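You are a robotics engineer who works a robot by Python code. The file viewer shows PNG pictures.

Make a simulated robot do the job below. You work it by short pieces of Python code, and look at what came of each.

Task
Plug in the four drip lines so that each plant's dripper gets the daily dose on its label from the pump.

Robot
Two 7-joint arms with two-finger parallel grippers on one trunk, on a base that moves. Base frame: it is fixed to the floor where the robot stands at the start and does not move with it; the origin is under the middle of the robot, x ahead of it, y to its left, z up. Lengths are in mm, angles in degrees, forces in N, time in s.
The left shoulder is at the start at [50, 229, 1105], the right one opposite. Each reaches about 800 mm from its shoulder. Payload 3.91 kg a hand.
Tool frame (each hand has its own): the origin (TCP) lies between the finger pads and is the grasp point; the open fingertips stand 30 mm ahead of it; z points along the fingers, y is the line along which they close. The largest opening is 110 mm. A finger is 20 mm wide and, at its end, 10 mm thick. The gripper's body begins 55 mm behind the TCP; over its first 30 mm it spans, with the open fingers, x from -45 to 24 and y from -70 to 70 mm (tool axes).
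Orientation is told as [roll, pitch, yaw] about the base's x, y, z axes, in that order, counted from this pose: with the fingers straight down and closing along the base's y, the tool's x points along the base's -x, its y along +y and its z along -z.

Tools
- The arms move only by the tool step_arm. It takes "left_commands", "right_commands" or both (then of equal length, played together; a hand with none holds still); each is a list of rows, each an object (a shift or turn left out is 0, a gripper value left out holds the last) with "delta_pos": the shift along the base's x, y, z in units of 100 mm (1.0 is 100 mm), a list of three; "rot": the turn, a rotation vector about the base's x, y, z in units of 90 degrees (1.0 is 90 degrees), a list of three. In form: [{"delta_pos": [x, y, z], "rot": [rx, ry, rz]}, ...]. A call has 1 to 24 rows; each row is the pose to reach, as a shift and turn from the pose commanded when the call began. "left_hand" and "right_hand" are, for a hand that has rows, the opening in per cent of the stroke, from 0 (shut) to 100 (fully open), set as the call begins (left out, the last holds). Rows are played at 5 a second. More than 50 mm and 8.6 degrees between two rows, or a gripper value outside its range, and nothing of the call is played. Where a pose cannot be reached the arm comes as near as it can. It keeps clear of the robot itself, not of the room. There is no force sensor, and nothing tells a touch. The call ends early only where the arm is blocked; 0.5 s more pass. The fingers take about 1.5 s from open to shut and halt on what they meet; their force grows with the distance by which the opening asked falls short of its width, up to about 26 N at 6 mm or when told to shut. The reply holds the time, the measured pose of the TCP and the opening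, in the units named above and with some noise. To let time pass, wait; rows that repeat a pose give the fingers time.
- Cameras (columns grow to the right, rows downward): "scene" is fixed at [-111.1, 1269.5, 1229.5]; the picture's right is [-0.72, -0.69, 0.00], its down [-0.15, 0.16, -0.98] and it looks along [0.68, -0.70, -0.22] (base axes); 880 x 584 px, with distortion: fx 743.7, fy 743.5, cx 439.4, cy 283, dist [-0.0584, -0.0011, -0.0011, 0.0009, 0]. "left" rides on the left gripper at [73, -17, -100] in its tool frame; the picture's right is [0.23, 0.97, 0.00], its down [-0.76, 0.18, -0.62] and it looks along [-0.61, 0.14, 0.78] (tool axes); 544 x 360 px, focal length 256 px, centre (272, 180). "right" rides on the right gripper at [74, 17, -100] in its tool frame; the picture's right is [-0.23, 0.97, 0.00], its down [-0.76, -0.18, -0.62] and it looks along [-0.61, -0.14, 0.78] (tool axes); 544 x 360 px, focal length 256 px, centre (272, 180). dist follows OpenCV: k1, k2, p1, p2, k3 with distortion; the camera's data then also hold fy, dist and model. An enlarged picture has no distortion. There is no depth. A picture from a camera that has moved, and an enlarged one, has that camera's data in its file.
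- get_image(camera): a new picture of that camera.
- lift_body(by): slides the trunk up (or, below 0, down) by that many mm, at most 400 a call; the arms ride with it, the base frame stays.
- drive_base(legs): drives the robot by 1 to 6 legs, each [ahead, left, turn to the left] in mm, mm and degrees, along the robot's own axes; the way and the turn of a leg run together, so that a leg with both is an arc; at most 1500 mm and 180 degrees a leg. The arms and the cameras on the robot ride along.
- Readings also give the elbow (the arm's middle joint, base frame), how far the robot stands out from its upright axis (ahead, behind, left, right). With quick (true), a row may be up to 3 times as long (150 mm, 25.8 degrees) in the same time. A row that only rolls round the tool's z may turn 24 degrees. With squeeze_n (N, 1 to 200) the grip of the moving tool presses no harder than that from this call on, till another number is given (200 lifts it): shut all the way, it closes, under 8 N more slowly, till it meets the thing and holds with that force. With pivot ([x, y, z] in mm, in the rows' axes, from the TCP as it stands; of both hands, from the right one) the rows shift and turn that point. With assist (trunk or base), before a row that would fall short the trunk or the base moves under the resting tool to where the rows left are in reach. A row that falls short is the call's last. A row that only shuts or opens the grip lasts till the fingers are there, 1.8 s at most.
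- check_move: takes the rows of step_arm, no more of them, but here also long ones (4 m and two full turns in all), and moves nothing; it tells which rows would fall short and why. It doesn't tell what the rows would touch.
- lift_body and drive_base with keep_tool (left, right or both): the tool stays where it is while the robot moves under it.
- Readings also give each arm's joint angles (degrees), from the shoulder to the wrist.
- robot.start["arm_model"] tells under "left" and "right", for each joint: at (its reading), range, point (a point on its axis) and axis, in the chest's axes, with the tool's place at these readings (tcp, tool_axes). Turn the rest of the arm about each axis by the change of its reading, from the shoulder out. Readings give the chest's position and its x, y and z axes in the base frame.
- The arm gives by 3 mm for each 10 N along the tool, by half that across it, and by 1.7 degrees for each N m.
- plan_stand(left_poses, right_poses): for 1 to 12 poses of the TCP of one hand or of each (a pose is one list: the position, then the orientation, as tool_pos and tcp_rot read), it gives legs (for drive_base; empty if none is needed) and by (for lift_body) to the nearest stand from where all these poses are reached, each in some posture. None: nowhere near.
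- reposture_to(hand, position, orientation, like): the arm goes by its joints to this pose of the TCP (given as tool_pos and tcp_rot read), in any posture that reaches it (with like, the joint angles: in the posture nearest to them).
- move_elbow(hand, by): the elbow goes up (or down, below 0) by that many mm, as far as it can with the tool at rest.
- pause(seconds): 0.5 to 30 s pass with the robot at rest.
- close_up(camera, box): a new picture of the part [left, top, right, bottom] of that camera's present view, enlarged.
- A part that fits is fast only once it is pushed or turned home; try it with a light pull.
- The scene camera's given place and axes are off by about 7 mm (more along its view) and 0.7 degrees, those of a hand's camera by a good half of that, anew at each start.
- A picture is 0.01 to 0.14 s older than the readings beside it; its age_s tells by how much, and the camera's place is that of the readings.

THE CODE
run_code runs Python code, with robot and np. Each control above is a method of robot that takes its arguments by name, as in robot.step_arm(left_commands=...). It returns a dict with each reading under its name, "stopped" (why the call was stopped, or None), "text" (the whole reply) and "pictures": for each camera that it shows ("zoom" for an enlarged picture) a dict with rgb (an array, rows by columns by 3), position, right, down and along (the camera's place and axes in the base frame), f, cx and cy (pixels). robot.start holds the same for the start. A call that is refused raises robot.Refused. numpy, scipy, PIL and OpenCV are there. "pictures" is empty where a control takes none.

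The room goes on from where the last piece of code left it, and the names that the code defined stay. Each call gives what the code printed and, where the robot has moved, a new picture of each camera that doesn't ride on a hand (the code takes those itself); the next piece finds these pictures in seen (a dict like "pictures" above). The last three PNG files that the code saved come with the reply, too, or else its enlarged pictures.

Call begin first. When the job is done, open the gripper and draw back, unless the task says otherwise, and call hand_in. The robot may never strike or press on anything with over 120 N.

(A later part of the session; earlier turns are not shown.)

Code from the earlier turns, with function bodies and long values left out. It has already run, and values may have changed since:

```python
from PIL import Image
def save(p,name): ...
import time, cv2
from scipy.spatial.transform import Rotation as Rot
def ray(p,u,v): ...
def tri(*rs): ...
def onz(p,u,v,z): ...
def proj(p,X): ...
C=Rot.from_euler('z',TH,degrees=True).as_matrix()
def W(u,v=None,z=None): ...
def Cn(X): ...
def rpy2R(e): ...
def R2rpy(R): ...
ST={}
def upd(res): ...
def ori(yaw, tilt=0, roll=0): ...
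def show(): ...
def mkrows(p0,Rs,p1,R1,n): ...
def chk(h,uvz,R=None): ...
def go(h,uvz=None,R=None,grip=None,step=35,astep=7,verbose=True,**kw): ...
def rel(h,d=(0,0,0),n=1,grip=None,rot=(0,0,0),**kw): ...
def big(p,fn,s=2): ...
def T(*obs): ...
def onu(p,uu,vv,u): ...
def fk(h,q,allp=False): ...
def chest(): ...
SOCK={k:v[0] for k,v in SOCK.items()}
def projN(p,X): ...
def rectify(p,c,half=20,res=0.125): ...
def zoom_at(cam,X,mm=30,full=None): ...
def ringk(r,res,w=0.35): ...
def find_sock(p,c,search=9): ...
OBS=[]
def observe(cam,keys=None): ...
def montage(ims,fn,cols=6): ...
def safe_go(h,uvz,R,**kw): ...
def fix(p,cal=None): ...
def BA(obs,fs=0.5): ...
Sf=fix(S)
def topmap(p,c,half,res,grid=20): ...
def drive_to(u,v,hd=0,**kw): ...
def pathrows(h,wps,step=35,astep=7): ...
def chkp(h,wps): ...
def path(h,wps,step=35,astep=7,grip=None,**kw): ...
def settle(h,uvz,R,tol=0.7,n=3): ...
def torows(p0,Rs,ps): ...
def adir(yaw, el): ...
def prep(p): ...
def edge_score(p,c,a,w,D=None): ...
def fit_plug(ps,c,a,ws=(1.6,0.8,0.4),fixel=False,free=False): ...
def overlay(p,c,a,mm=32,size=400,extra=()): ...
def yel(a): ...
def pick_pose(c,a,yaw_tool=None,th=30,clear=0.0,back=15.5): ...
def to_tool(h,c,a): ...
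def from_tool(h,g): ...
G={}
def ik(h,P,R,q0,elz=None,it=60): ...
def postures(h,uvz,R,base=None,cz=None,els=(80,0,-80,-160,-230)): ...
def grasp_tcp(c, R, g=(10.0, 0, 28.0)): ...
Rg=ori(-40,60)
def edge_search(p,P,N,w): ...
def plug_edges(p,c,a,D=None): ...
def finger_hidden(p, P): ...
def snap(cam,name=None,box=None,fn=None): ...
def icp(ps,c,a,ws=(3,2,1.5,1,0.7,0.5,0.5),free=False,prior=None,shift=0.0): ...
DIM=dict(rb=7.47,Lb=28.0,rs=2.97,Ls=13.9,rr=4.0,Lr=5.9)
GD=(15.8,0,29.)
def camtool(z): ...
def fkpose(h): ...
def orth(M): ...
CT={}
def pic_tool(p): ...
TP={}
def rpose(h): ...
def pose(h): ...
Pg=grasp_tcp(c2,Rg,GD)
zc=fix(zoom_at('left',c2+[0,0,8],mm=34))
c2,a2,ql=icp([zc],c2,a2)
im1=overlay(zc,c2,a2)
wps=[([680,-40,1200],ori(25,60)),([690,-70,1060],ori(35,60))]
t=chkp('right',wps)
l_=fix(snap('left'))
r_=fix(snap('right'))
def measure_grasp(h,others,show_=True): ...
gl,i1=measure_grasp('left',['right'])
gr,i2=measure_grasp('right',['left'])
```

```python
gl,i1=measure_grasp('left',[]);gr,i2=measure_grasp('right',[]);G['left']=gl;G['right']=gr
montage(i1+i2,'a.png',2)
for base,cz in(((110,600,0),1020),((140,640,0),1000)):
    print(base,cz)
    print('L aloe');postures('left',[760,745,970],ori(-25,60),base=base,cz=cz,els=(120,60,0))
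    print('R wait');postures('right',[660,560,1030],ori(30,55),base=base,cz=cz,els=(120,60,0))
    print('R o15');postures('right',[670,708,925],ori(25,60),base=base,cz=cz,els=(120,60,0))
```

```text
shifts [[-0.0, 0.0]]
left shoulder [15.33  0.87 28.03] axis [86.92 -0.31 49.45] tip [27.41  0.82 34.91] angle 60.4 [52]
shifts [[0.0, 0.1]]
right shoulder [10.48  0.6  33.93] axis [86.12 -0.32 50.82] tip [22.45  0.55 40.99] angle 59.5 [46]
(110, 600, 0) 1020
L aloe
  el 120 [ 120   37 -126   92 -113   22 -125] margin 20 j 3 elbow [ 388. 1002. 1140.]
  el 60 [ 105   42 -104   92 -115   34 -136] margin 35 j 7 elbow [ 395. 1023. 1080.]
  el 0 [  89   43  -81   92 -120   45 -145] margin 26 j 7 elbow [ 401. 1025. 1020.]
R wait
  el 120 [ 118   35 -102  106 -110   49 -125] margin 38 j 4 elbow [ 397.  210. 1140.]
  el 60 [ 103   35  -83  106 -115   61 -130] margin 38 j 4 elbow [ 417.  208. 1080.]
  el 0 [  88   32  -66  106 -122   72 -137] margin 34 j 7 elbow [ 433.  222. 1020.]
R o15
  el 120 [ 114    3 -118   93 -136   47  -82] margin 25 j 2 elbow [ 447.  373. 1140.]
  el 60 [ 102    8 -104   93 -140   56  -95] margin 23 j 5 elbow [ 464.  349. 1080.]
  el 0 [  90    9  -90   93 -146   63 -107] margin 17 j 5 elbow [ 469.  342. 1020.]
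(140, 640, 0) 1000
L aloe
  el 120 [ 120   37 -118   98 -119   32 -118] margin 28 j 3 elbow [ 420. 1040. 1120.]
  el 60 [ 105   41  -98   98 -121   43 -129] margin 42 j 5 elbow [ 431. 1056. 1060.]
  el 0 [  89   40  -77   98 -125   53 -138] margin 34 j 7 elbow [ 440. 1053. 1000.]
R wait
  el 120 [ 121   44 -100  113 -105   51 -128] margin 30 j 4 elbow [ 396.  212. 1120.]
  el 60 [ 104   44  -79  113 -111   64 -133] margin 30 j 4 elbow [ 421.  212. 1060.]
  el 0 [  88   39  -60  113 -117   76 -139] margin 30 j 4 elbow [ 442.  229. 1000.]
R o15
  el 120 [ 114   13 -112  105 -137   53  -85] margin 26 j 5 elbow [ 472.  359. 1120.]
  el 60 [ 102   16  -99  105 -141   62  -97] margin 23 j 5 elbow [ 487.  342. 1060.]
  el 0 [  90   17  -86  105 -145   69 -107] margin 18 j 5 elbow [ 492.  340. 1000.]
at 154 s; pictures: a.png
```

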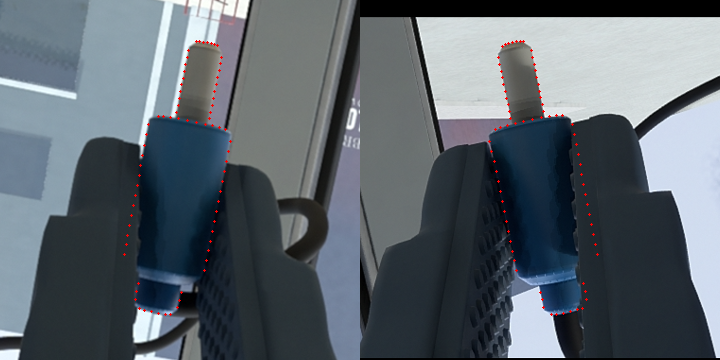

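```python
def path2(L,Rr,step=25,astep=5,**kw):
    out={};n=1
    for h,(uvz,R1) in(('left',L),('right',Rr)):
        p0,Rs=pose(h);n=max(n,np.linalg.norm(W(uvz)-p0)/step,np.degrees(Rot.from_matrix(R1@Rs.T).magnitude())/astep)
    n=int(min(24,np.ceil(n)))
    for h,(uvz,R1) in(('left',L),('right',Rr)): out[h+'_commands']=mkrows(*pose(h),W(uvz),R1,n)
    t=robot.check_move(**out)['text']
    if 'every' not in t: print('not played:',t);return False
    res=upd(robot.step_arm(**out,**kw))
    if res['stopped'] or 'short' in res['text']: print('PROBLEM',res['stopped'],[l for l in res['text'].split('\n') if 'short' in l]);return False
    return True
def hands(fn='b.png'):
    l_=fix(snap('left'));r_=fix(snap('right'));Image.fromarray(np.hstack([l_['rgb'][::-1,::-1],r_['rgb'][::-1,::-1]])).save(fn);return l_,r_
if path2(([690,290,1130],ori(-25,60)),([680,90,1130],ori(25,58))):
    upd(robot.lift_body(by=-80));drive_to(100,165);drive_to(100,600);drive_to(120,610);show();l_,r_=hands()
```

```text
left uvz [ 640.9  732.8 1048.4] rpyC [ -0.4 -60.  -24.4] w 13.5 elb [ 365. 1069. 1072.] q [ 105   51  -82  118 -116   60 -129]
right uvz [ 630.7  531.7 1048.3] rpyC [  0.1 -57.9  25.2] w 13.4 elb [ 367.  186. 1161.] q [ 128   42 -107  118 -113   51 -113]
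base [120. 602.] 0.9 chest z 1016.6 t 164.7 stopped None
at 165 s; pictures: scene, b.png
```

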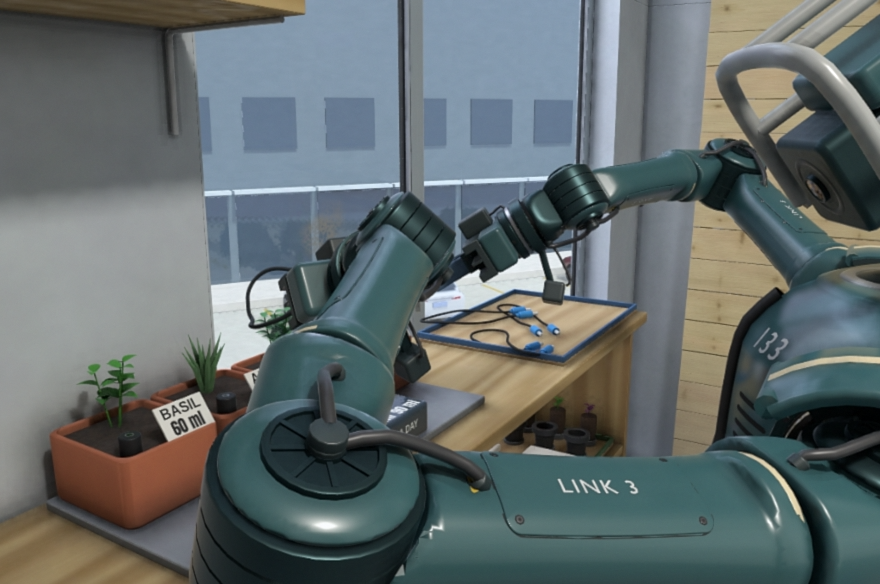

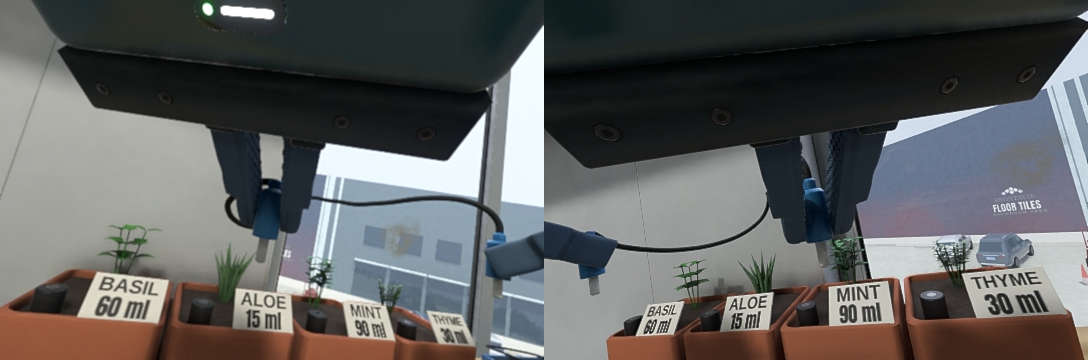

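```python
def plug_pose(h,tip,yaw):
    g,a=G[h];R=ori(yaw,60);v=R@a;ax=np.cross(v,[0,0,-1.]);R=Rot.from_rotvec(ax/np.linalg.norm(ax)*np.arcsin(np.linalg.norm(ax))).as_matrix()@R
    return np.array(tip,float)-Cn(R@(g+a*DIM['Ls'])),R
def look_tip(h,k,others,size=380):
    c,a=from_tool(h,G[h]);mid=(c+a*5+SOCK[k])/2;ps=[]
    for o in [h]+list(others):
        z=zoom_at(o,mid+[0,0,6],mm=36,full=Sf if o=='scene' else None)
        if z is not None: ps.append(fix(z))
    return ps,c,a
def upright(im,p):
    return np.ascontiguousarray(im[::-1,::-1]) if p['down'][2]>0 else im
def view(ps,c,a,k,fn='a.png',size=420):
    montage([upright(overlay(p,c,a,size=size,extra=[SOCK[k]]),p) for p in ps],fn,len(ps))
P,R=plug_pose('left',SOCK['aloe']+[0,0,45],-25)
if path2((P,R),([640,500,1040],ori(35,56))):
    P,R=plug_pose('left',SOCK['aloe']+[0,0,12],-25);go('left',P,R,step=10);print(settle('left',P,R));show()
    ps,c,a=look_tip('left','aloe',['right','scene']);view(ps,c,a,'aloe');hands()
```

```text
[ 2.57 -0.29 -0.46]
left uvz [758.1 743.2 994.7] rpyC [  0.4 -60.6 -25.4] w 13.5 elb [ 406. 1030. 1039.] q [  95   42  -85   93 -118   45 -142]
right uvz [ 640.5  500.6 1039.3] rpyC [ -0.1 -56.   35. ] w 13.4 elb [ 355.  158. 1136.] q [ 126   50 -108  114  -99   42 -138]
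base [120. 602.] 0.9 chest z 1016.6 t 171.5 stopped None
at 172 s; pictures: scene, a.png, b.png
```

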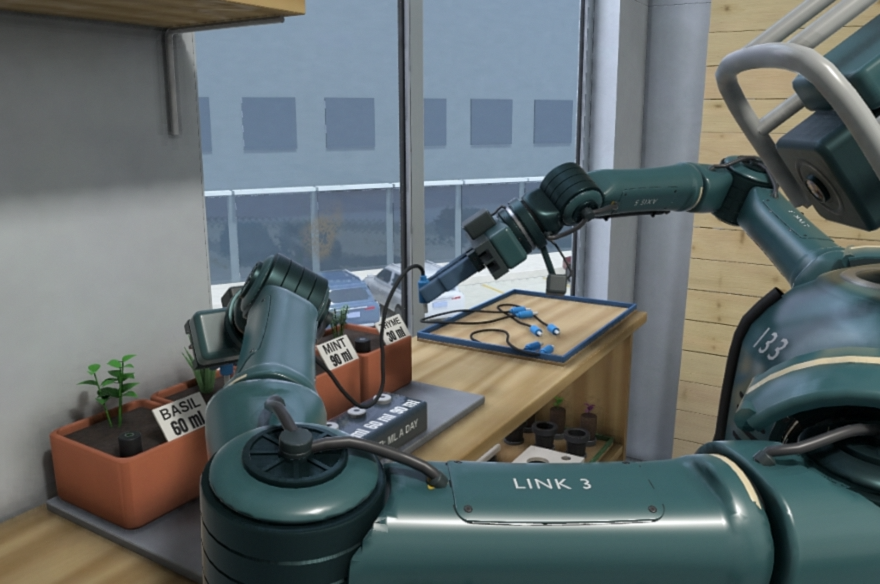

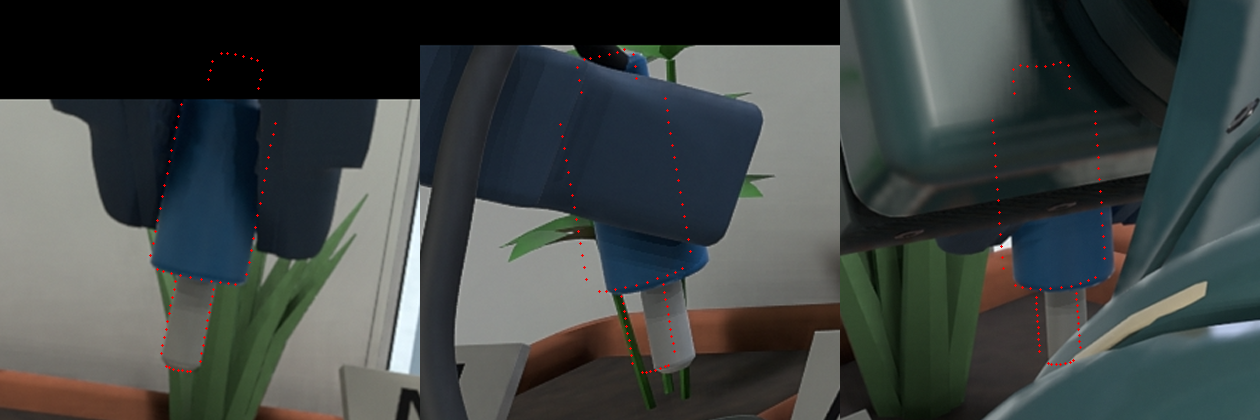

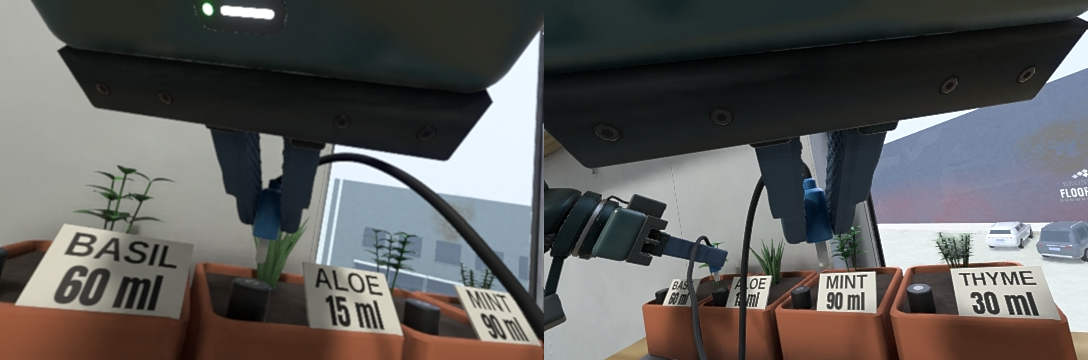

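```python
def sock_edges(p,k):
    c=SOCK[k];o=Cn(p['position']);e1=(o-c)*[1,1,0];d=np.linalg.norm(e1);e1/=d;ez=np.array([0,0,1.]);e2=np.cross(ez,e1);P=[];N=[]
    rc=10.5;L=4.5 if k[0]=='o' else 9
    for s in(1,-1):
        ph=np.arccos(rc/d);nn=np.cos(ph)*e1+s*np.sin(ph)*e2
        for t in np.linspace(1.5,L,6): P.append(c-ez*t+rc*nn);N.append(nn)
    for ph in np.radians(np.linspace(-50,50,9)):
        nn=-np.cos(ph)*e1+np.sin(ph)*e2;P.append(c+9.7*nn);N.append(ez)
    return np.array(P),np.array(N)
def ring_pts(k,r=3.75,n=28):
    ph=np.linspace(0,2*np.pi,n,endpoint=False);return SOCK[k]+r*np.c_[np.cos(ph),np.sin(ph),0*ph]
def shifted(p,dx,dy):
    q={k:v for k,v in p.items()};q['cx']=p['cx']+dx;q['cy']=p['cy']+dy;return q
def fit_sock(p,k,rng=4.0):
    s=p['f']/((W(SOCK[k])-p['position'])@p['along'])
    G_=cv2.GaussianBlur(np.log(p['rgb'].astype('float32')+12),(0,0),max(0.6,0.12*s))
    def samp(X,sh):
        uv=projN(p,X@C.T)[None]+sh[:,None,:]-0.5;uv=uv.astype('float32');return cv2.remap(G_,uv[...,0],uv[...,1],cv2.INTER_LINEAR,borderMode=cv2.BORDER_REPLICATE)
    g=np.arange(-rng,rng+0.01,0.1);sh=np.array([(x,y) for y in g for x in g])*s
    P,N=sock_edges(p,k);d=np.linalg.norm(samp(P+N*0.35,sh)-samp(P-N*0.35,sh),axis=2);sc=(d/(d+0.3)).mean(1)
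    if k[0]=='o': d=(samp(ring_pts(k,4.6),sh)-samp(ring_pts(k,2.7),sh)).mean(2)
    else: d=(samp(ring_pts(k,3.7),sh)-samp(ring_pts(k,5.2),sh)).mean(2)
    sc=sc+0.8*(d/(np.abs(d)+0.2)).mean(1)
    j=sc.argmax();return shifted(p,*sh[j]),sh[j]/s
def overlay2(p,c,a,k,mm=24,size=440):
    m=proj(p,W(SOCK[k]+[0,0,10]));s=p['f']/((W(SOCK[k])-p['position'])@p['along']);kk=size/(2*mm*s)
    M=np.array([[kk,0,size/2-kk*(m[0]-0.5)],[0,kk,size/2-kk*(m[1]-0.5)]])
    im=cv2.warpAffine(p['rgb'],M,(size,size),flags=cv2.INTER_CUBIC);im=(255*(im/255.)**0.65).astype('uint8')
    def dots(P,col):
        for q in projN(p,P@C.T): cv2.circle(im,tuple(np.round((q-m)*kk+size/2).astype(int).tolist()),1,col,-1)
    if c is not None: dots(plug_edges(p,c,a)[0],(255,0,0))
    dots(sock_edges(p,k)[0],(0,255,0));dots(ring_pts(k,3.75,10),(0,255,0))
    return upright(im,p)
def tip_offset(h,k,others,fn='a.png',fixsh=None):
    c,a=from_tool(h,G[h]);ps=[]
    for o in [h]+list(others):
        z=zoom_at(o,SOCK[k]+[0,0,22],mm=38,full=Sf if o=='scene' else None)
        if z is None: continue
        q,sh=fit_sock(fix(z),k);print(o,'socket shift',sh);ps.append(q)
    c,a,ql=icp(ps,c,a,ws=(3.5,3,2,1.5,1,0.7,0.5,0.5),prior=lambda cc,aa:(aa-from_tool(h,G[h])[1])/0.02)
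    off=c+a*DIM['Ls']-SOCK[k];print('tip - hole',off,'axis',a*100,ql)
    montage([overlay2(p,c,a,k) for p in ps],fn,len(ps));return off,ps
off,ps=tip_offset('left','aloe',['right'])
```

```text
left socket shift [1.2 1. ]
right socket shift [-2.2  0.9]
tip - hole [-2.67 -1.28 11.64] axis [  3.21  -0.49 -99.95] [39, 42]
at 172 s; pictures: a.png
```

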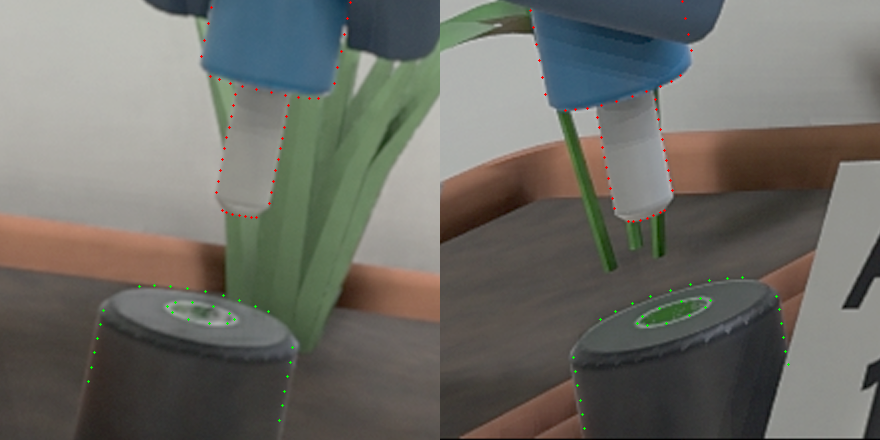

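```python
def tipvec(h):
    p,R=pose(h);g,a=G[h];return R@(g+a*DIM['Ls'])
def nudge(h,d,rot=(0,0,0),n=2,**kw):
    if np.any(rot): kw['pivot']=[float(x) for x in tipvec(h)]
    rel(h,d,n=n,rot=rot,**kw);upd(robot.pause(seconds=0.5))
nudge('left',[2.67,1.28,-8.5],rot=(0,1.3,0),n=3)
off,ps=tip_offset('left','aloe',['right'])
```

```text
left socket shift [0.9 0.8]
right socket shift [-2.2  0.8]
tip - hole [-0.34 -0.1   3.69] axis [   0.57   -0.32 -100.  ] [45, 39]
at 173 s; pictures: scene, a.png
```

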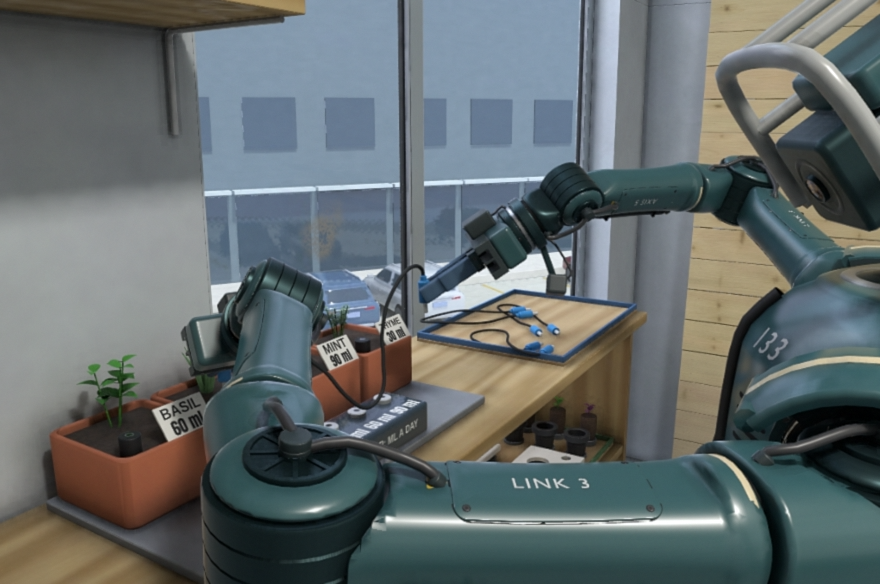

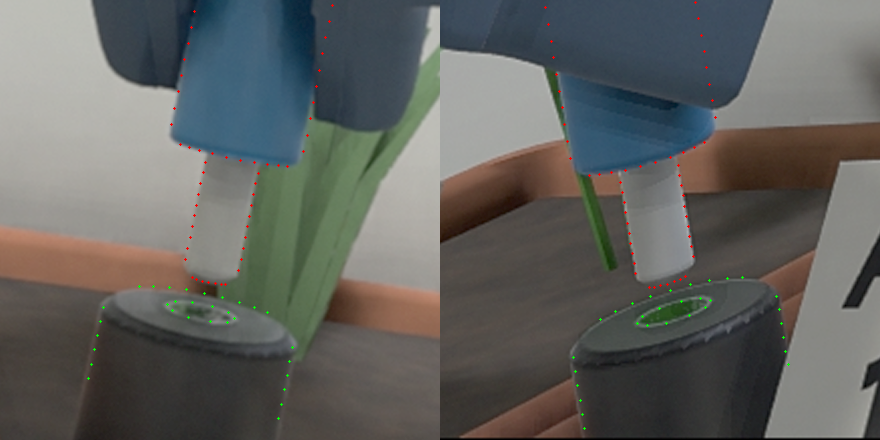

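```python
def depth_look(h,k,others,shifts,fn='a.png',ret=False):
    c,a=from_tool(h,G[h]);ps=[]
    for o,sh in zip([h]+list(others),shifts):
        z=fix(zoom_at(o,SOCK[k]+[0,0,16],mm=34,full=Sf if o=='scene' else None));s=z['f']/((W(SOCK[k])-z['position'])@z['along'])
        q=shifted(z,sh[0]*s,sh[1]*s)
        if o==h: q,_=fit_sock(q,k,1.2)
        ps.append(q)
    D0=DIM['Ls'];c,a,ql=icp(ps,c,a,ws=(3,2,1.5,1,0.7,0.5,0.5),prior=lambda cc,aa:(aa-from_tool(h,G[h])[1])/0.04)
    print('shoulder - socket top',c-SOCK[k],'axis',a*100,ql,'tcp',Cn(pose(h)[0]),'w',ST[h+'_gripper_width'])
    ims=[overlay2(p,None,a,k) for p in ps]
    if ret: return ims
    montage(ims,fn,len(ps))
SH=[(0.9,0.8),(-2.2,0.8)]
print(Cn(pose('left')[0]))
nudge('left',[0.3,0.1,-11.7],n=6);i1=depth_look('left','aloe',['right'],SH,ret=True);montage(i1,'a.png',2)
```

```text
[762.83 743.6  986.55]
shoulder - socket top [-0.28  0.    7.51] axis [   0.62   -0.04 -100.  ] [30, 28] tcp [761.89 744.83 976.54] w 13.5
at 175 s; pictures: scene, a.png
```

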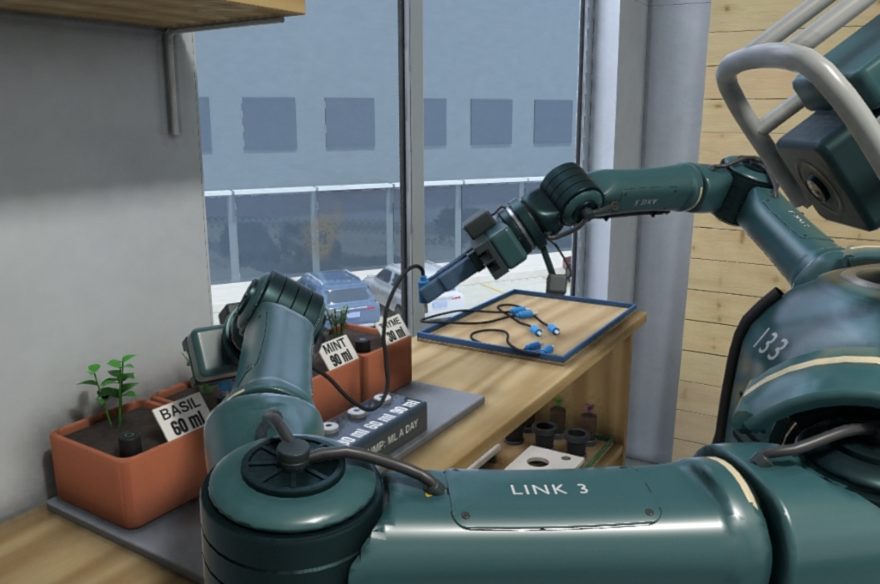

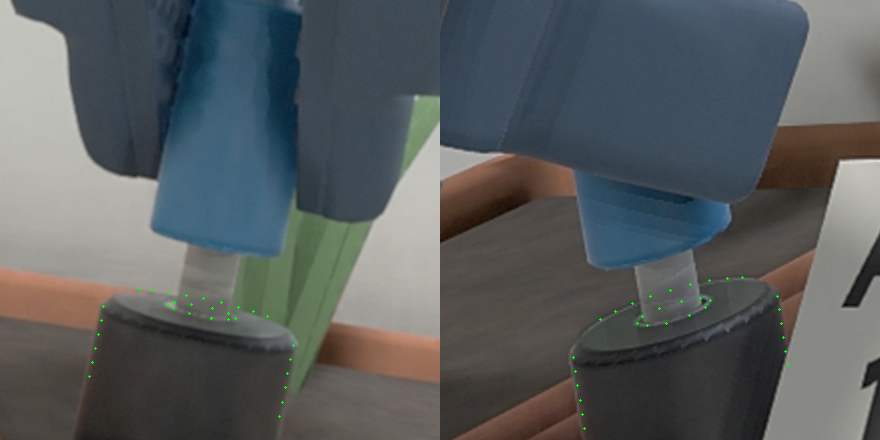

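```python
nudge('left',[0,0,-6],n=4);i1=depth_look('left','aloe',['right'],SH,ret=True)
nudge('left',[0,0,-3],n=3);i2=depth_look('left','aloe',['right'],SH,ret=True);montage(i1+i2,'a.png',4)
```

```text
shoulder - socket top [-0.99  0.13  4.7 ] axis [  1.86  -0.59 -99.98] [26, 12] tcp [762.21 743.82 972.34] w 13.5
shoulder - socket top [-1.    0.15  5.36] axis [  1.55  -0.57 -99.99] [27, 13] tcp [761.75 744.65 972.94] w 13.5
at 178 s; pictures: scene, a.png
```

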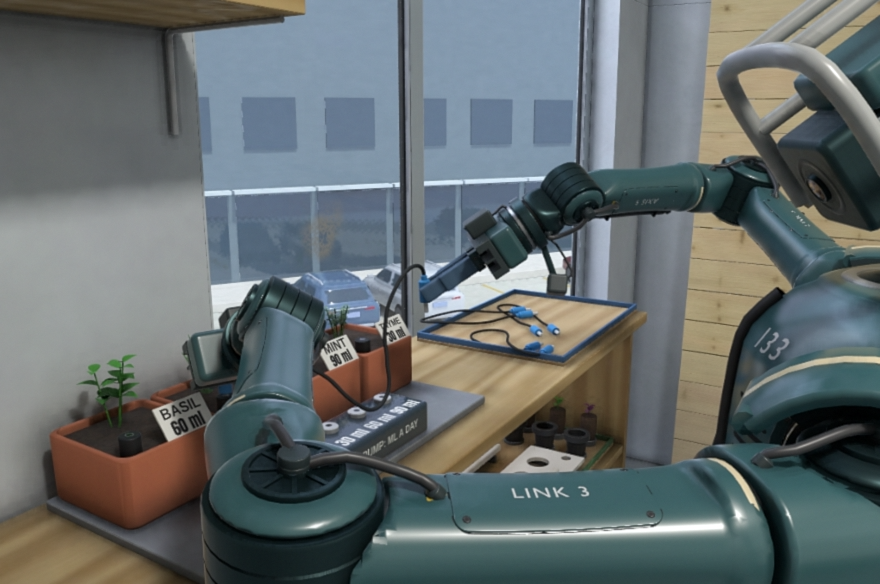

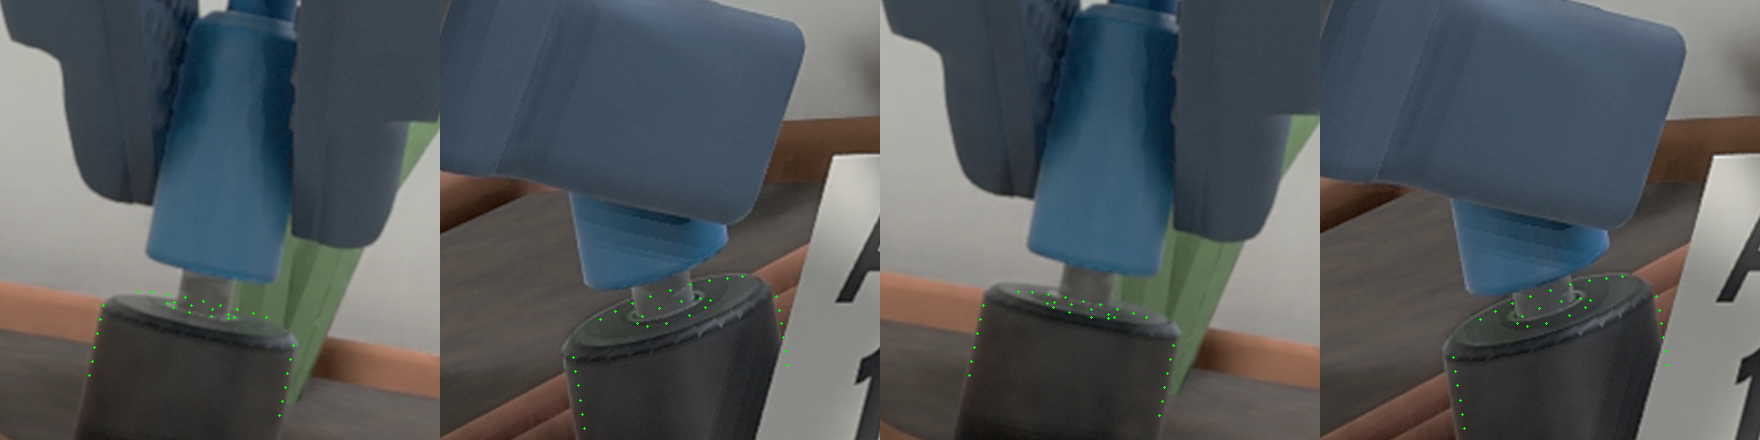

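```python
show();print(Cn(fkpose('left')[0]),R2rpy(C.T@fkpose('left')[1]))
res=rel('left',[0.5,-0.2,-3],n=3);print(res['text'][:300]);upd(robot.pause(seconds=0.5))
i1=depth_look('left','aloe',['right'],SH,ret=True);show();print(Cn(fkpose('left')[0]),R2rpy(C.T@fkpose('left')[1]))
montage(i2+i1,'a.png',4)
```

```text
left uvz [761.8 744.6 972.9] rpyC [ -0.6 -60.  -24.5] w 13.5 elb [ 407. 1028. 1032.] q [  93   42  -86   92 -119   44 -142]
right uvz [ 639.3  500.2 1040.7] rpyC [ -0.1 -56.1  35.1] w 13.4 elb [ 353.  154. 1138.] q [ 126   50 -108  115 -100   42 -138]
base [120. 602.] 0.9 chest z 1017.1 t 177.8 stopped None
[760.9  744.64 973.24] [ -0.67 -60.08 -24.49]
clock: 178.6
left_tool_pos: [575.4, 897.4, 968.6]
left_tcp_rot: [-0.7, -59.8, -11.3]
left_gripper_width: 13.5
left_joint angles: [92.8, 41.8, -85.7, 92.4, -119.6, 43.4, -142.0]
left_elbow: [164.7, 1094.6, 1032.1]
right_tool_pos: [509.7, 631.6, 1040.5]
right_tcp_rot: [-0.2, -56.1, 48.1]
right_gripper
shoulder - socket top [-0.41  0.48 -0.45] axis [  2.39  -0.46 -99.97] [18, 11] tcp [761.98 745.3  967.1 ] w 13.5
left uvz [762.  745.3 967.1] rpyC [ -0.6 -59.8 -24.4] w 13.5 elb [ 407. 1029. 1032.] q [  93   42  -86   92 -120   43 -142]
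right uvz [ 639.2  500.4 1040.9] rpyC [ -0.1 -56.1  35.1] w 13.4 elb [ 355.  156. 1136.] q [ 126   50 -108  114  -99   42 -138]
base [120. 602.] 0.9 chest z 1017.1 t 179.1 stopped None
[761.37 744.65 968.42] [ -0.8  -59.87 -24.27]
at 179 s; pictures: scene, a.png
```

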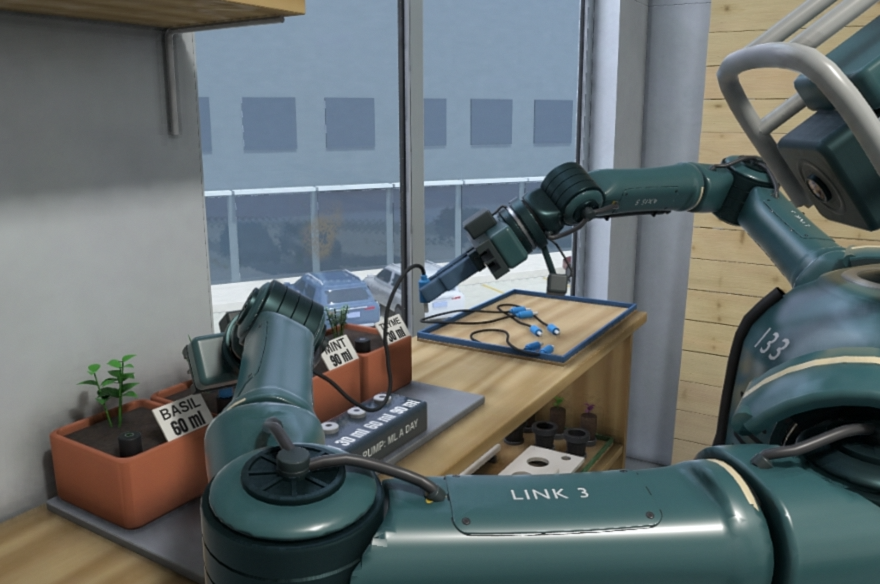

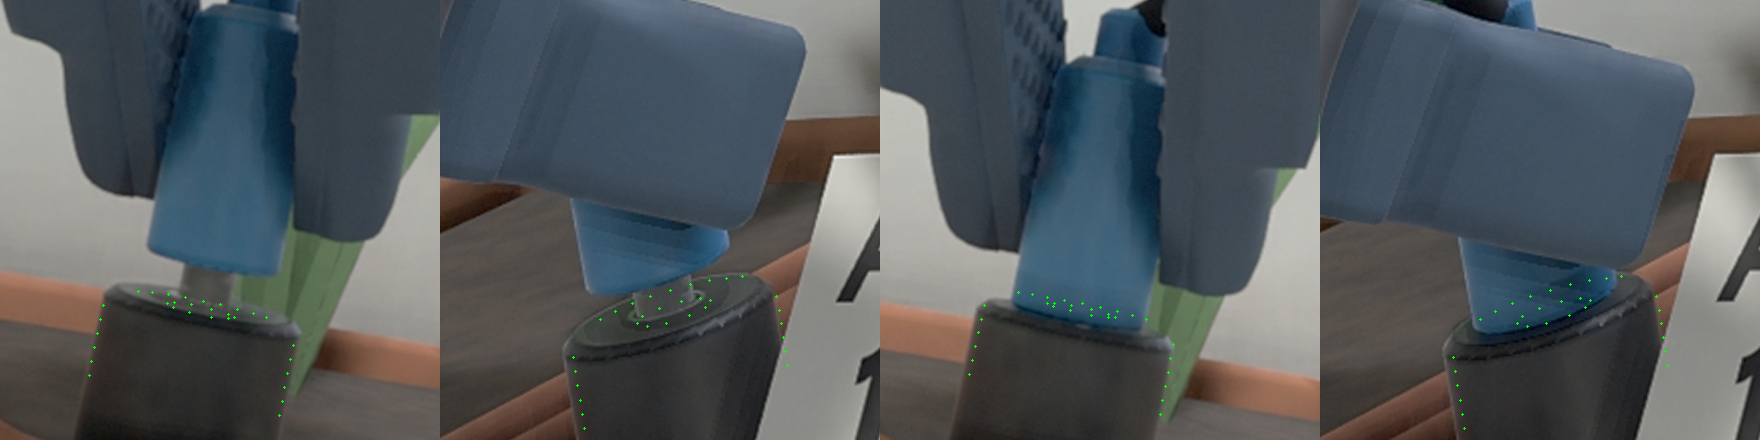

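```python
nudge('left',[0,0,-1],n=1)
nudge('left',[-0.4,0.2,6.5],n=4);i1=depth_look('left','aloe',['right'],SH,ret=True)
nudge('left',[0,0,2.2],n=2);i2=depth_look('left','aloe',['right'],SH,ret=True)
nudge('left',[0,0,-2.7],n=2);montage(i1+i2,'a.png',4)
```

```text
shoulder - socket top [-0.74  0.07  1.02] axis [  1.47  -0.39 -99.99] [10, 17] tcp [763.56 743.63 968.51] w 13.5
shoulder - socket top [-0.79  0.14  0.6 ] axis [  1.08  -0.01 -99.99] [19, 16] tcp [761.56 744.06 969.18] w 13.5
at 184 s; pictures: scene, a.png
```

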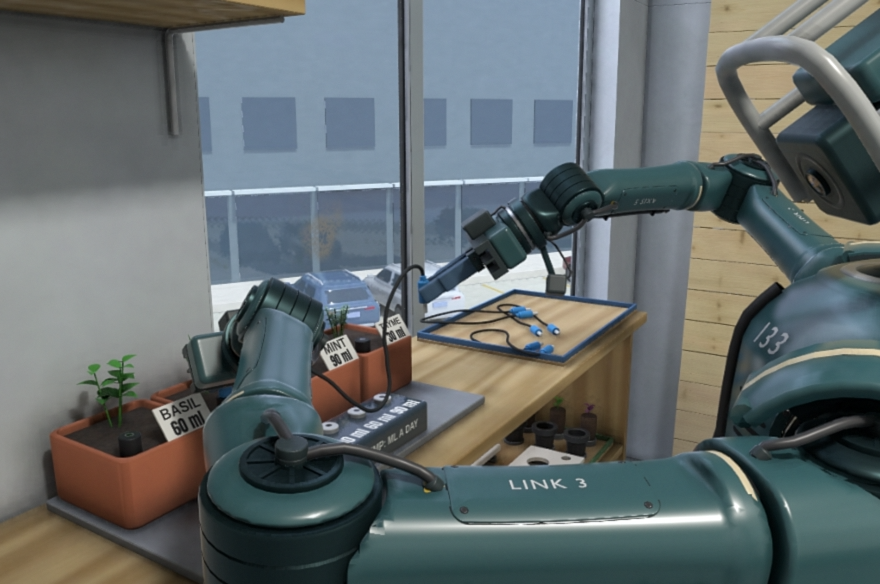

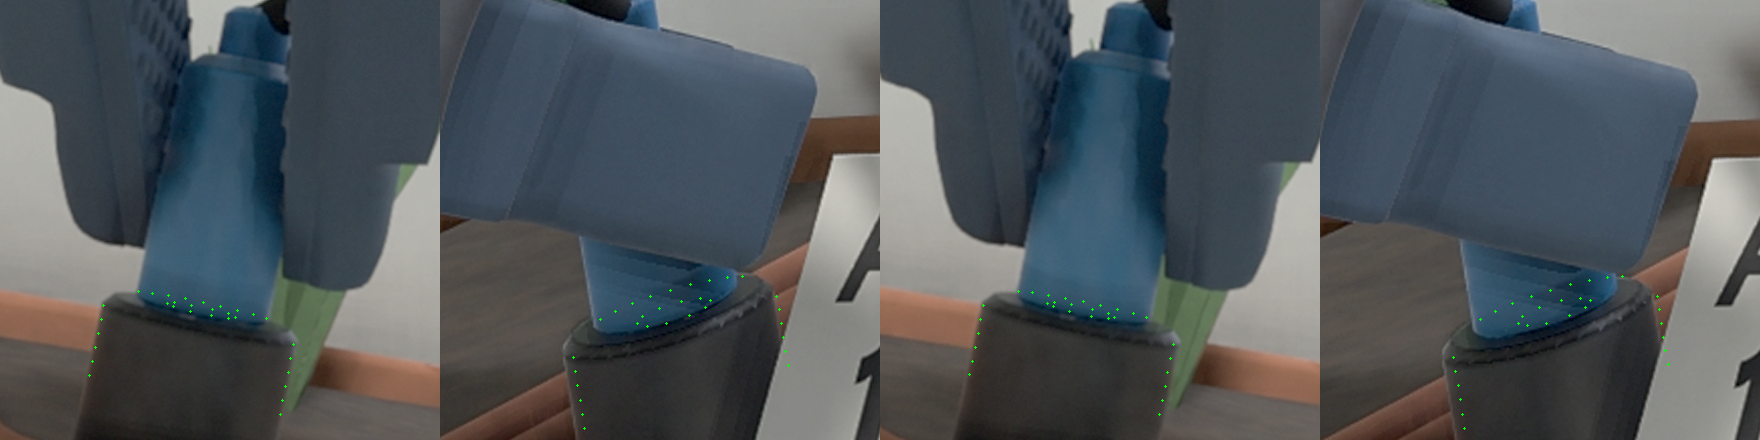

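```python
rel('left',grip=21);upd(robot.pause(seconds=0.5))
d=adir(-25,0)
rel('left',-d*50+[0,0,3],n=5);l_,r_=hands('a.png')
path('left',[([640,830,1010],ori(-30,58)),([600,990,1040],ori(-45,55))]);show();l_,r_=hands()
```

```text
PROBLEM None ['left hand out of reach, approached as far as the arm can: row 6 (row 6: joint 7 at its end (1 is at the shoulder); short by 23.0 mm and 2.0 degrees)']
left uvz [ 630.2  873.1 1021.9] rpyC [ -0.  -57.2 -33.6] w 22.4 elb [ 269. 1129. 1017.] q [  86   73  -65  113  -89   53 -172]
right uvz [ 640.3  500.7 1040.4] rpyC [ -0.  -55.9  34.9] w 13.4 elb [ 349.  154. 1137.] q [ 126   50 -108  114  -99   42 -138]
base [120. 602.] 0.9 chest z 1016.5 t 190.2 stopped None
at 190 s; pictures: scene, a.png, b.png
```

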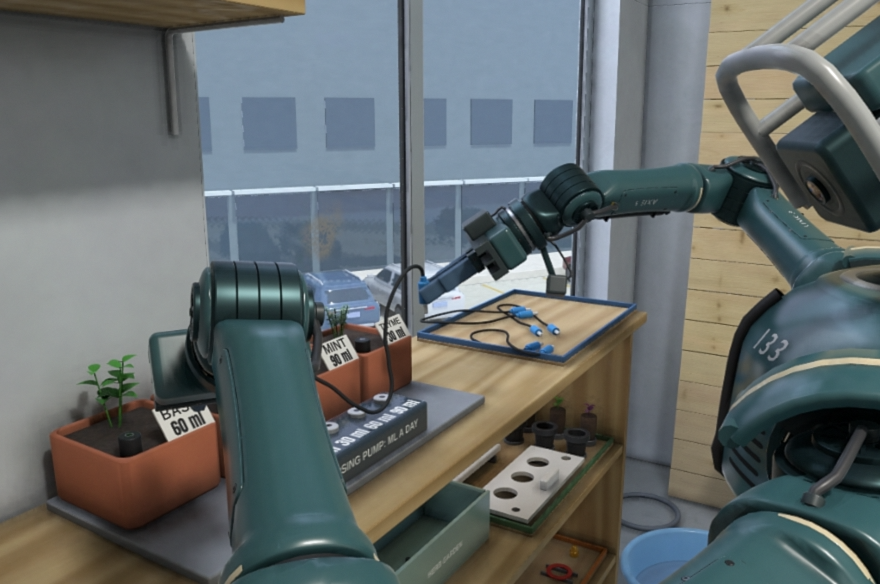

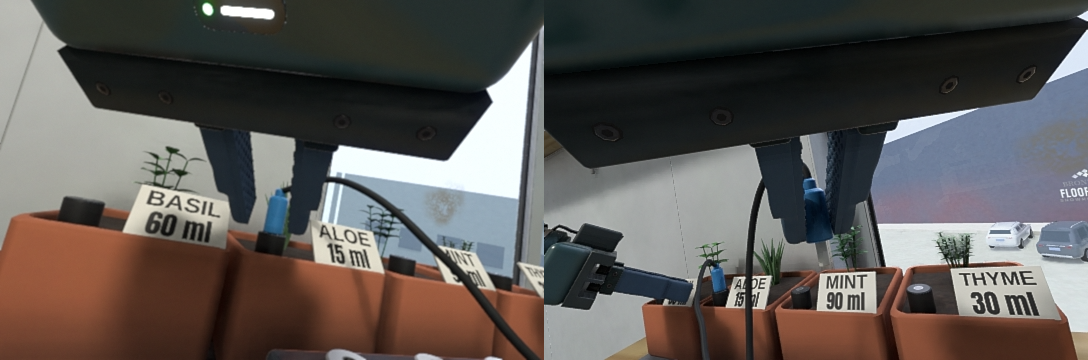

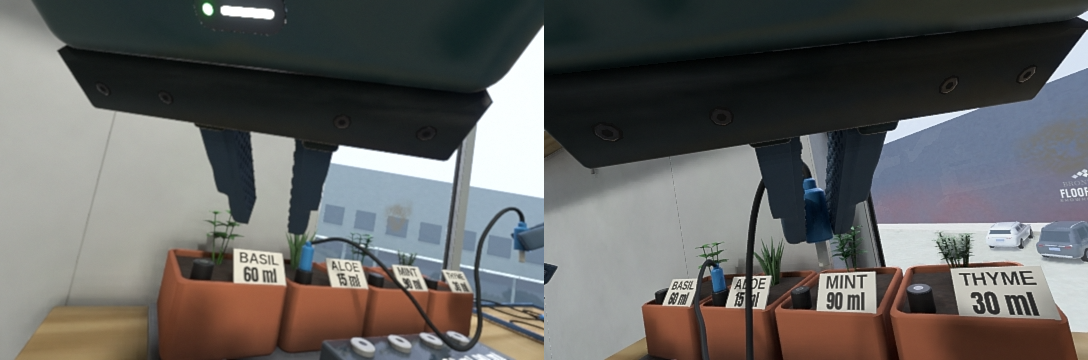

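```python
wps=[([630,960,1050],ori(-10,50))];t=chkp('left',wps);print(t)
if 'every' in t: path('left',wps)
wps=[([670,600,1180],ori(30,58)),([670,760,1200],ori(35,58)),([680,810,1120],ori(40,60))]
t=chkp('right',wps);print(t)
if 'every' in t: path('right',wps,step=20)
show();l_,r_=hands()
```

```text
every row is in reach
every row is in reach
left uvz [ 628.1  958.9 1048.4] rpyC [ -0.3 -50.3  -9.9] w 22.4 elb [ 261. 1131. 1031.] q [  92   74  -63  110 -100   72 -154]
right uvz [ 680.   808.1 1117.2] rpyC [ -0.  -60.3  39.9] w 13.4 elb [ 429.  428. 1182.] q [ 123   -6 -100   64  -93   43 -135]
base [120. 602.] 0.9 chest z 1018.0 t 197.2 stopped None
at 197 s; pictures: scene, b.png
```

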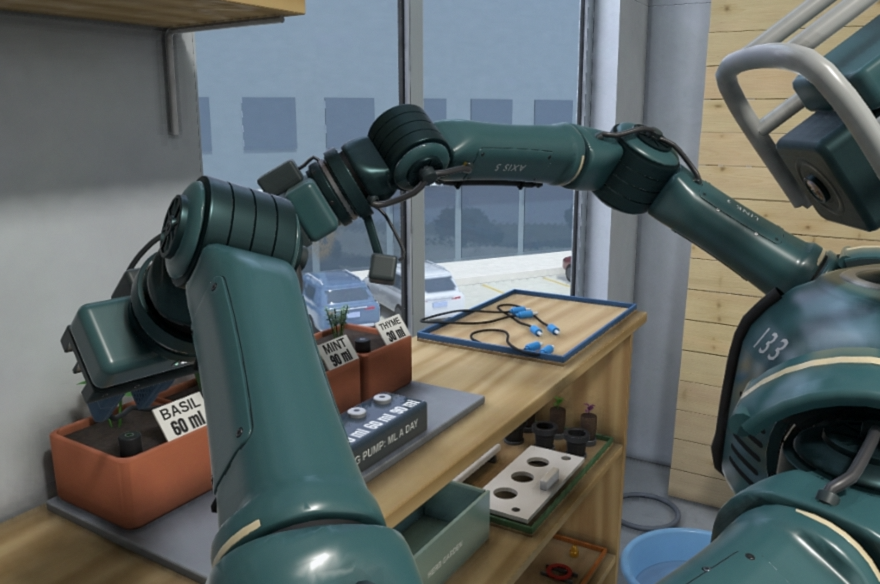

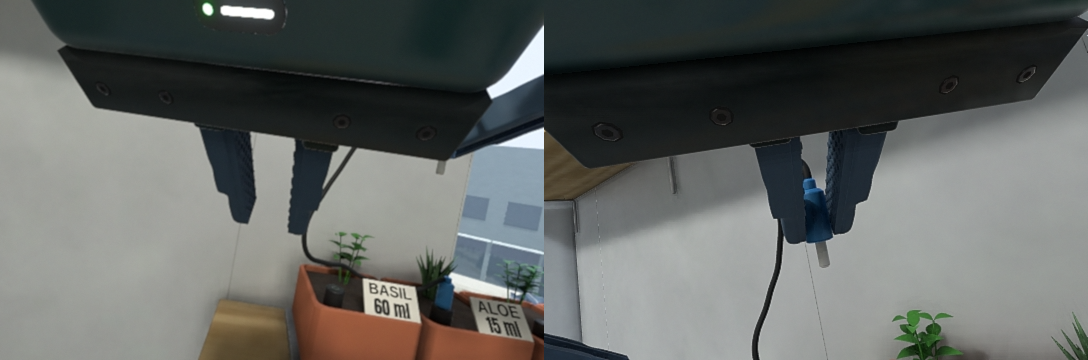

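```python
z=snap('left',box=[90,0,300,139]);Image.fromarray(z['rgb'][::-1,::-1]).save('a.png')
wps=[([640,800,1230],ori(35,58)),([570,790,1200],ori(35,58))]
t=chkp('right',wps);print(t)
if 'every' in t: path('right',wps,step=20)
upd(robot.pause(seconds=1));show();l_,r_=hands()
```

```text
every row is in reach
left uvz [ 628.1  958.9 1048.5] rpyC [ -0.3 -50.3  -9.9] w 22.4 elb [ 261. 1131. 1031.] q [  92   74  -63  110 -100   72 -154]
right uvz [ 570.5  792.8 1202.8] rpyC [  0.1 -57.9  35.1] w 13.4 elb [ 375.  410. 1252.] q [ 140   -2  -94   76  -85   58 -124]
base [120. 602.] 0.9 chest z 1017.7 t 201.0 stopped None
at 201 s; pictures: scene, a.png, b.png
```

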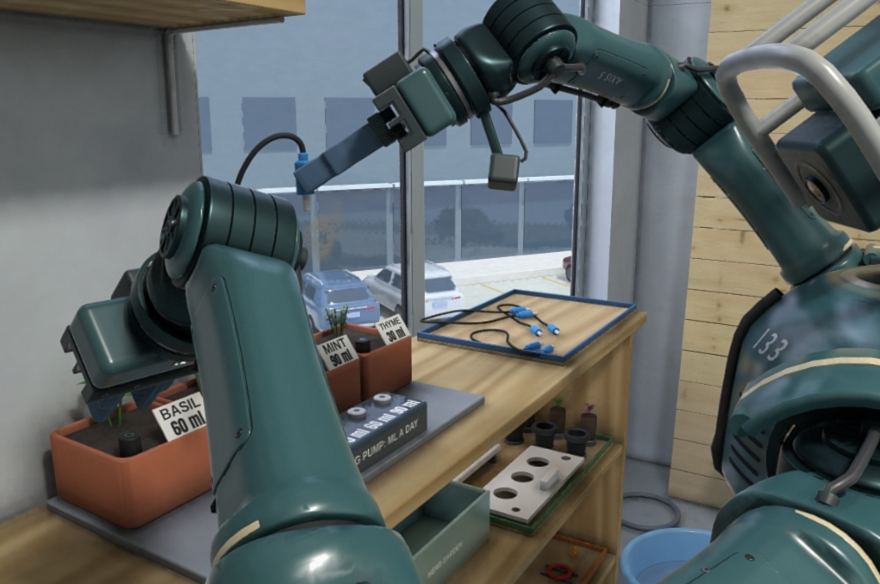

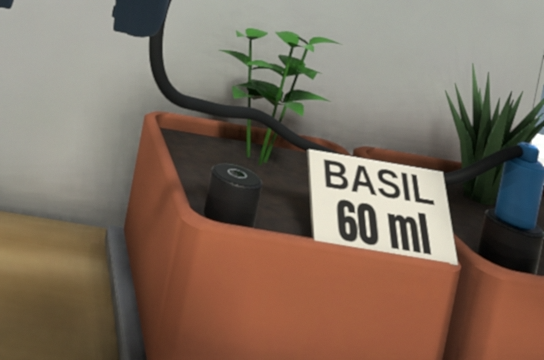

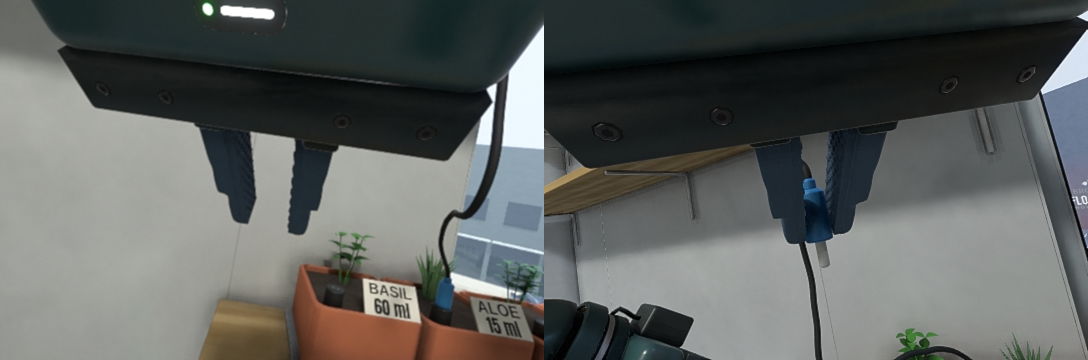

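```python
wps=[([550,800,1100],ori(38,60)),([560,800,1000],ori(40,60))]
t=chkp('right',wps);print(t)
if 'every' in t: path('right',wps,step=15)
upd(robot.pause(seconds=1));show();l_,r_=hands()
```

```text
every row is in reach
left uvz [ 628.1  958.9 1048.4] rpyC [ -0.3 -50.3  -9.9] w 22.4 elb [ 261. 1131. 1031.] q [  92   74  -63  110 -100   72 -154]
right uvz [559.4 799.5 999.5] rpyC [ -0.3 -59.7  40.2] w 13.4 elb [ 418.  415. 1204.] q [ 129   -3 -109  101 -123   45  -86]
base [120. 602.] 0.9 chest z 1017.6 t 205.4 stopped None
at 205 s; pictures: scene, b.png
```

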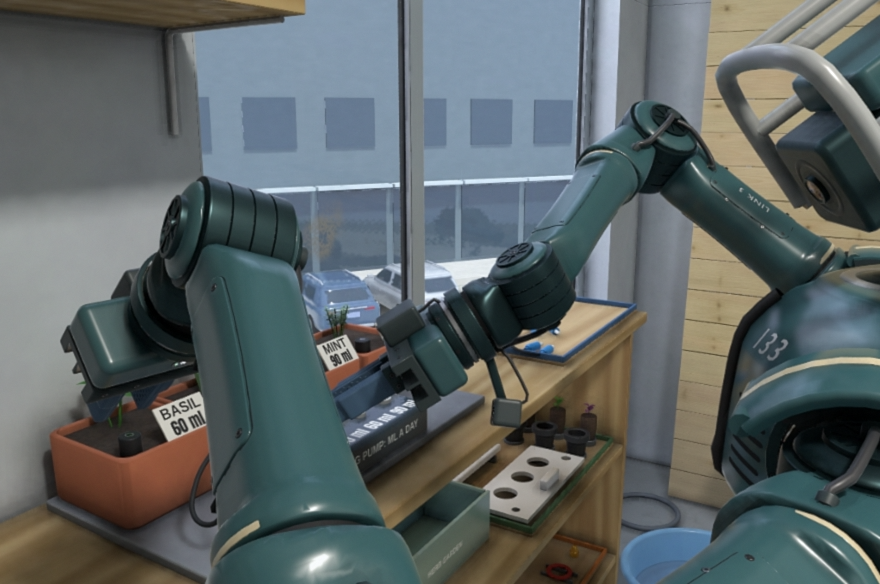

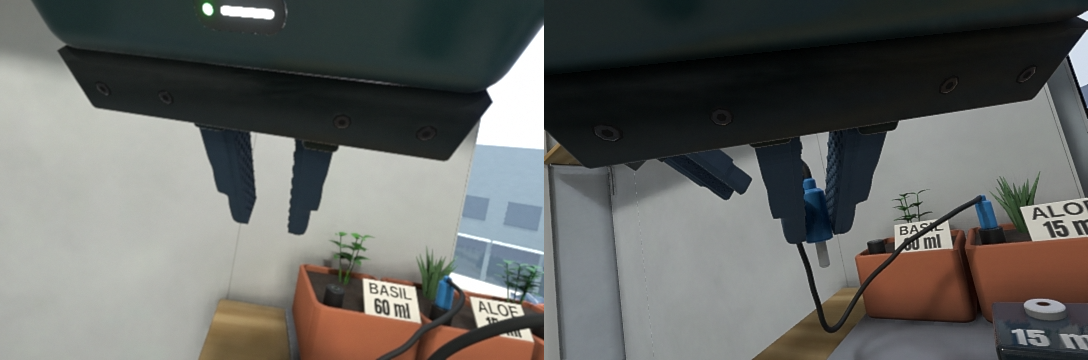

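```python
P,R=plug_pose('right',SOCK['o15']+[0,0,35],30);P2,_=plug_pose('right',SOCK['o15']+[0,0,10],30)
wps=[(P,R),(P2,R)];t=chkp('right',wps+[(P2-[0,0,32],R)]);print(t)
if 'every' in t: path('right',wps,step=15)
wps=[([590,900,1020],ori(-22,50)),([580,860,1000],ori(-35,48))];t=chkp('left',wps);print(t)
if 'every' in t: path('left',wps,grip=60)
upd(robot.pause(seconds=0.7));show();l_,r_=hands()
off,ps=tip_offset('right','o15',['left'])
```

```text
every row is in reach
every row is in reach
left uvz [ 578.3  861.8 1000.3] rpyC [  0.3 -47.8 -35.3] w 66.1 elb [ 256. 1134. 1015.] q [  86   76  -62  121  -88   64 -168]
right uvz [671.8 703.8 948.3] rpyC [  0.3 -59.7  29.9] w 13.4 elb [ 445.  358. 1160.] q [ 120    7 -119   97 -133   41  -86]
base [120. 602.] 0.9 chest z 1018.0 t 210.4 stopped None
right socket shift [ 0.7 -1.5]
left socket shift [-0.5 -0.8]
tip - hole [ 1.24 -3.47 10.1 ] axis [   0.38   -0.24 -100.  ] [44, 33]
at 210 s; pictures: scene, b.png, a.png
```

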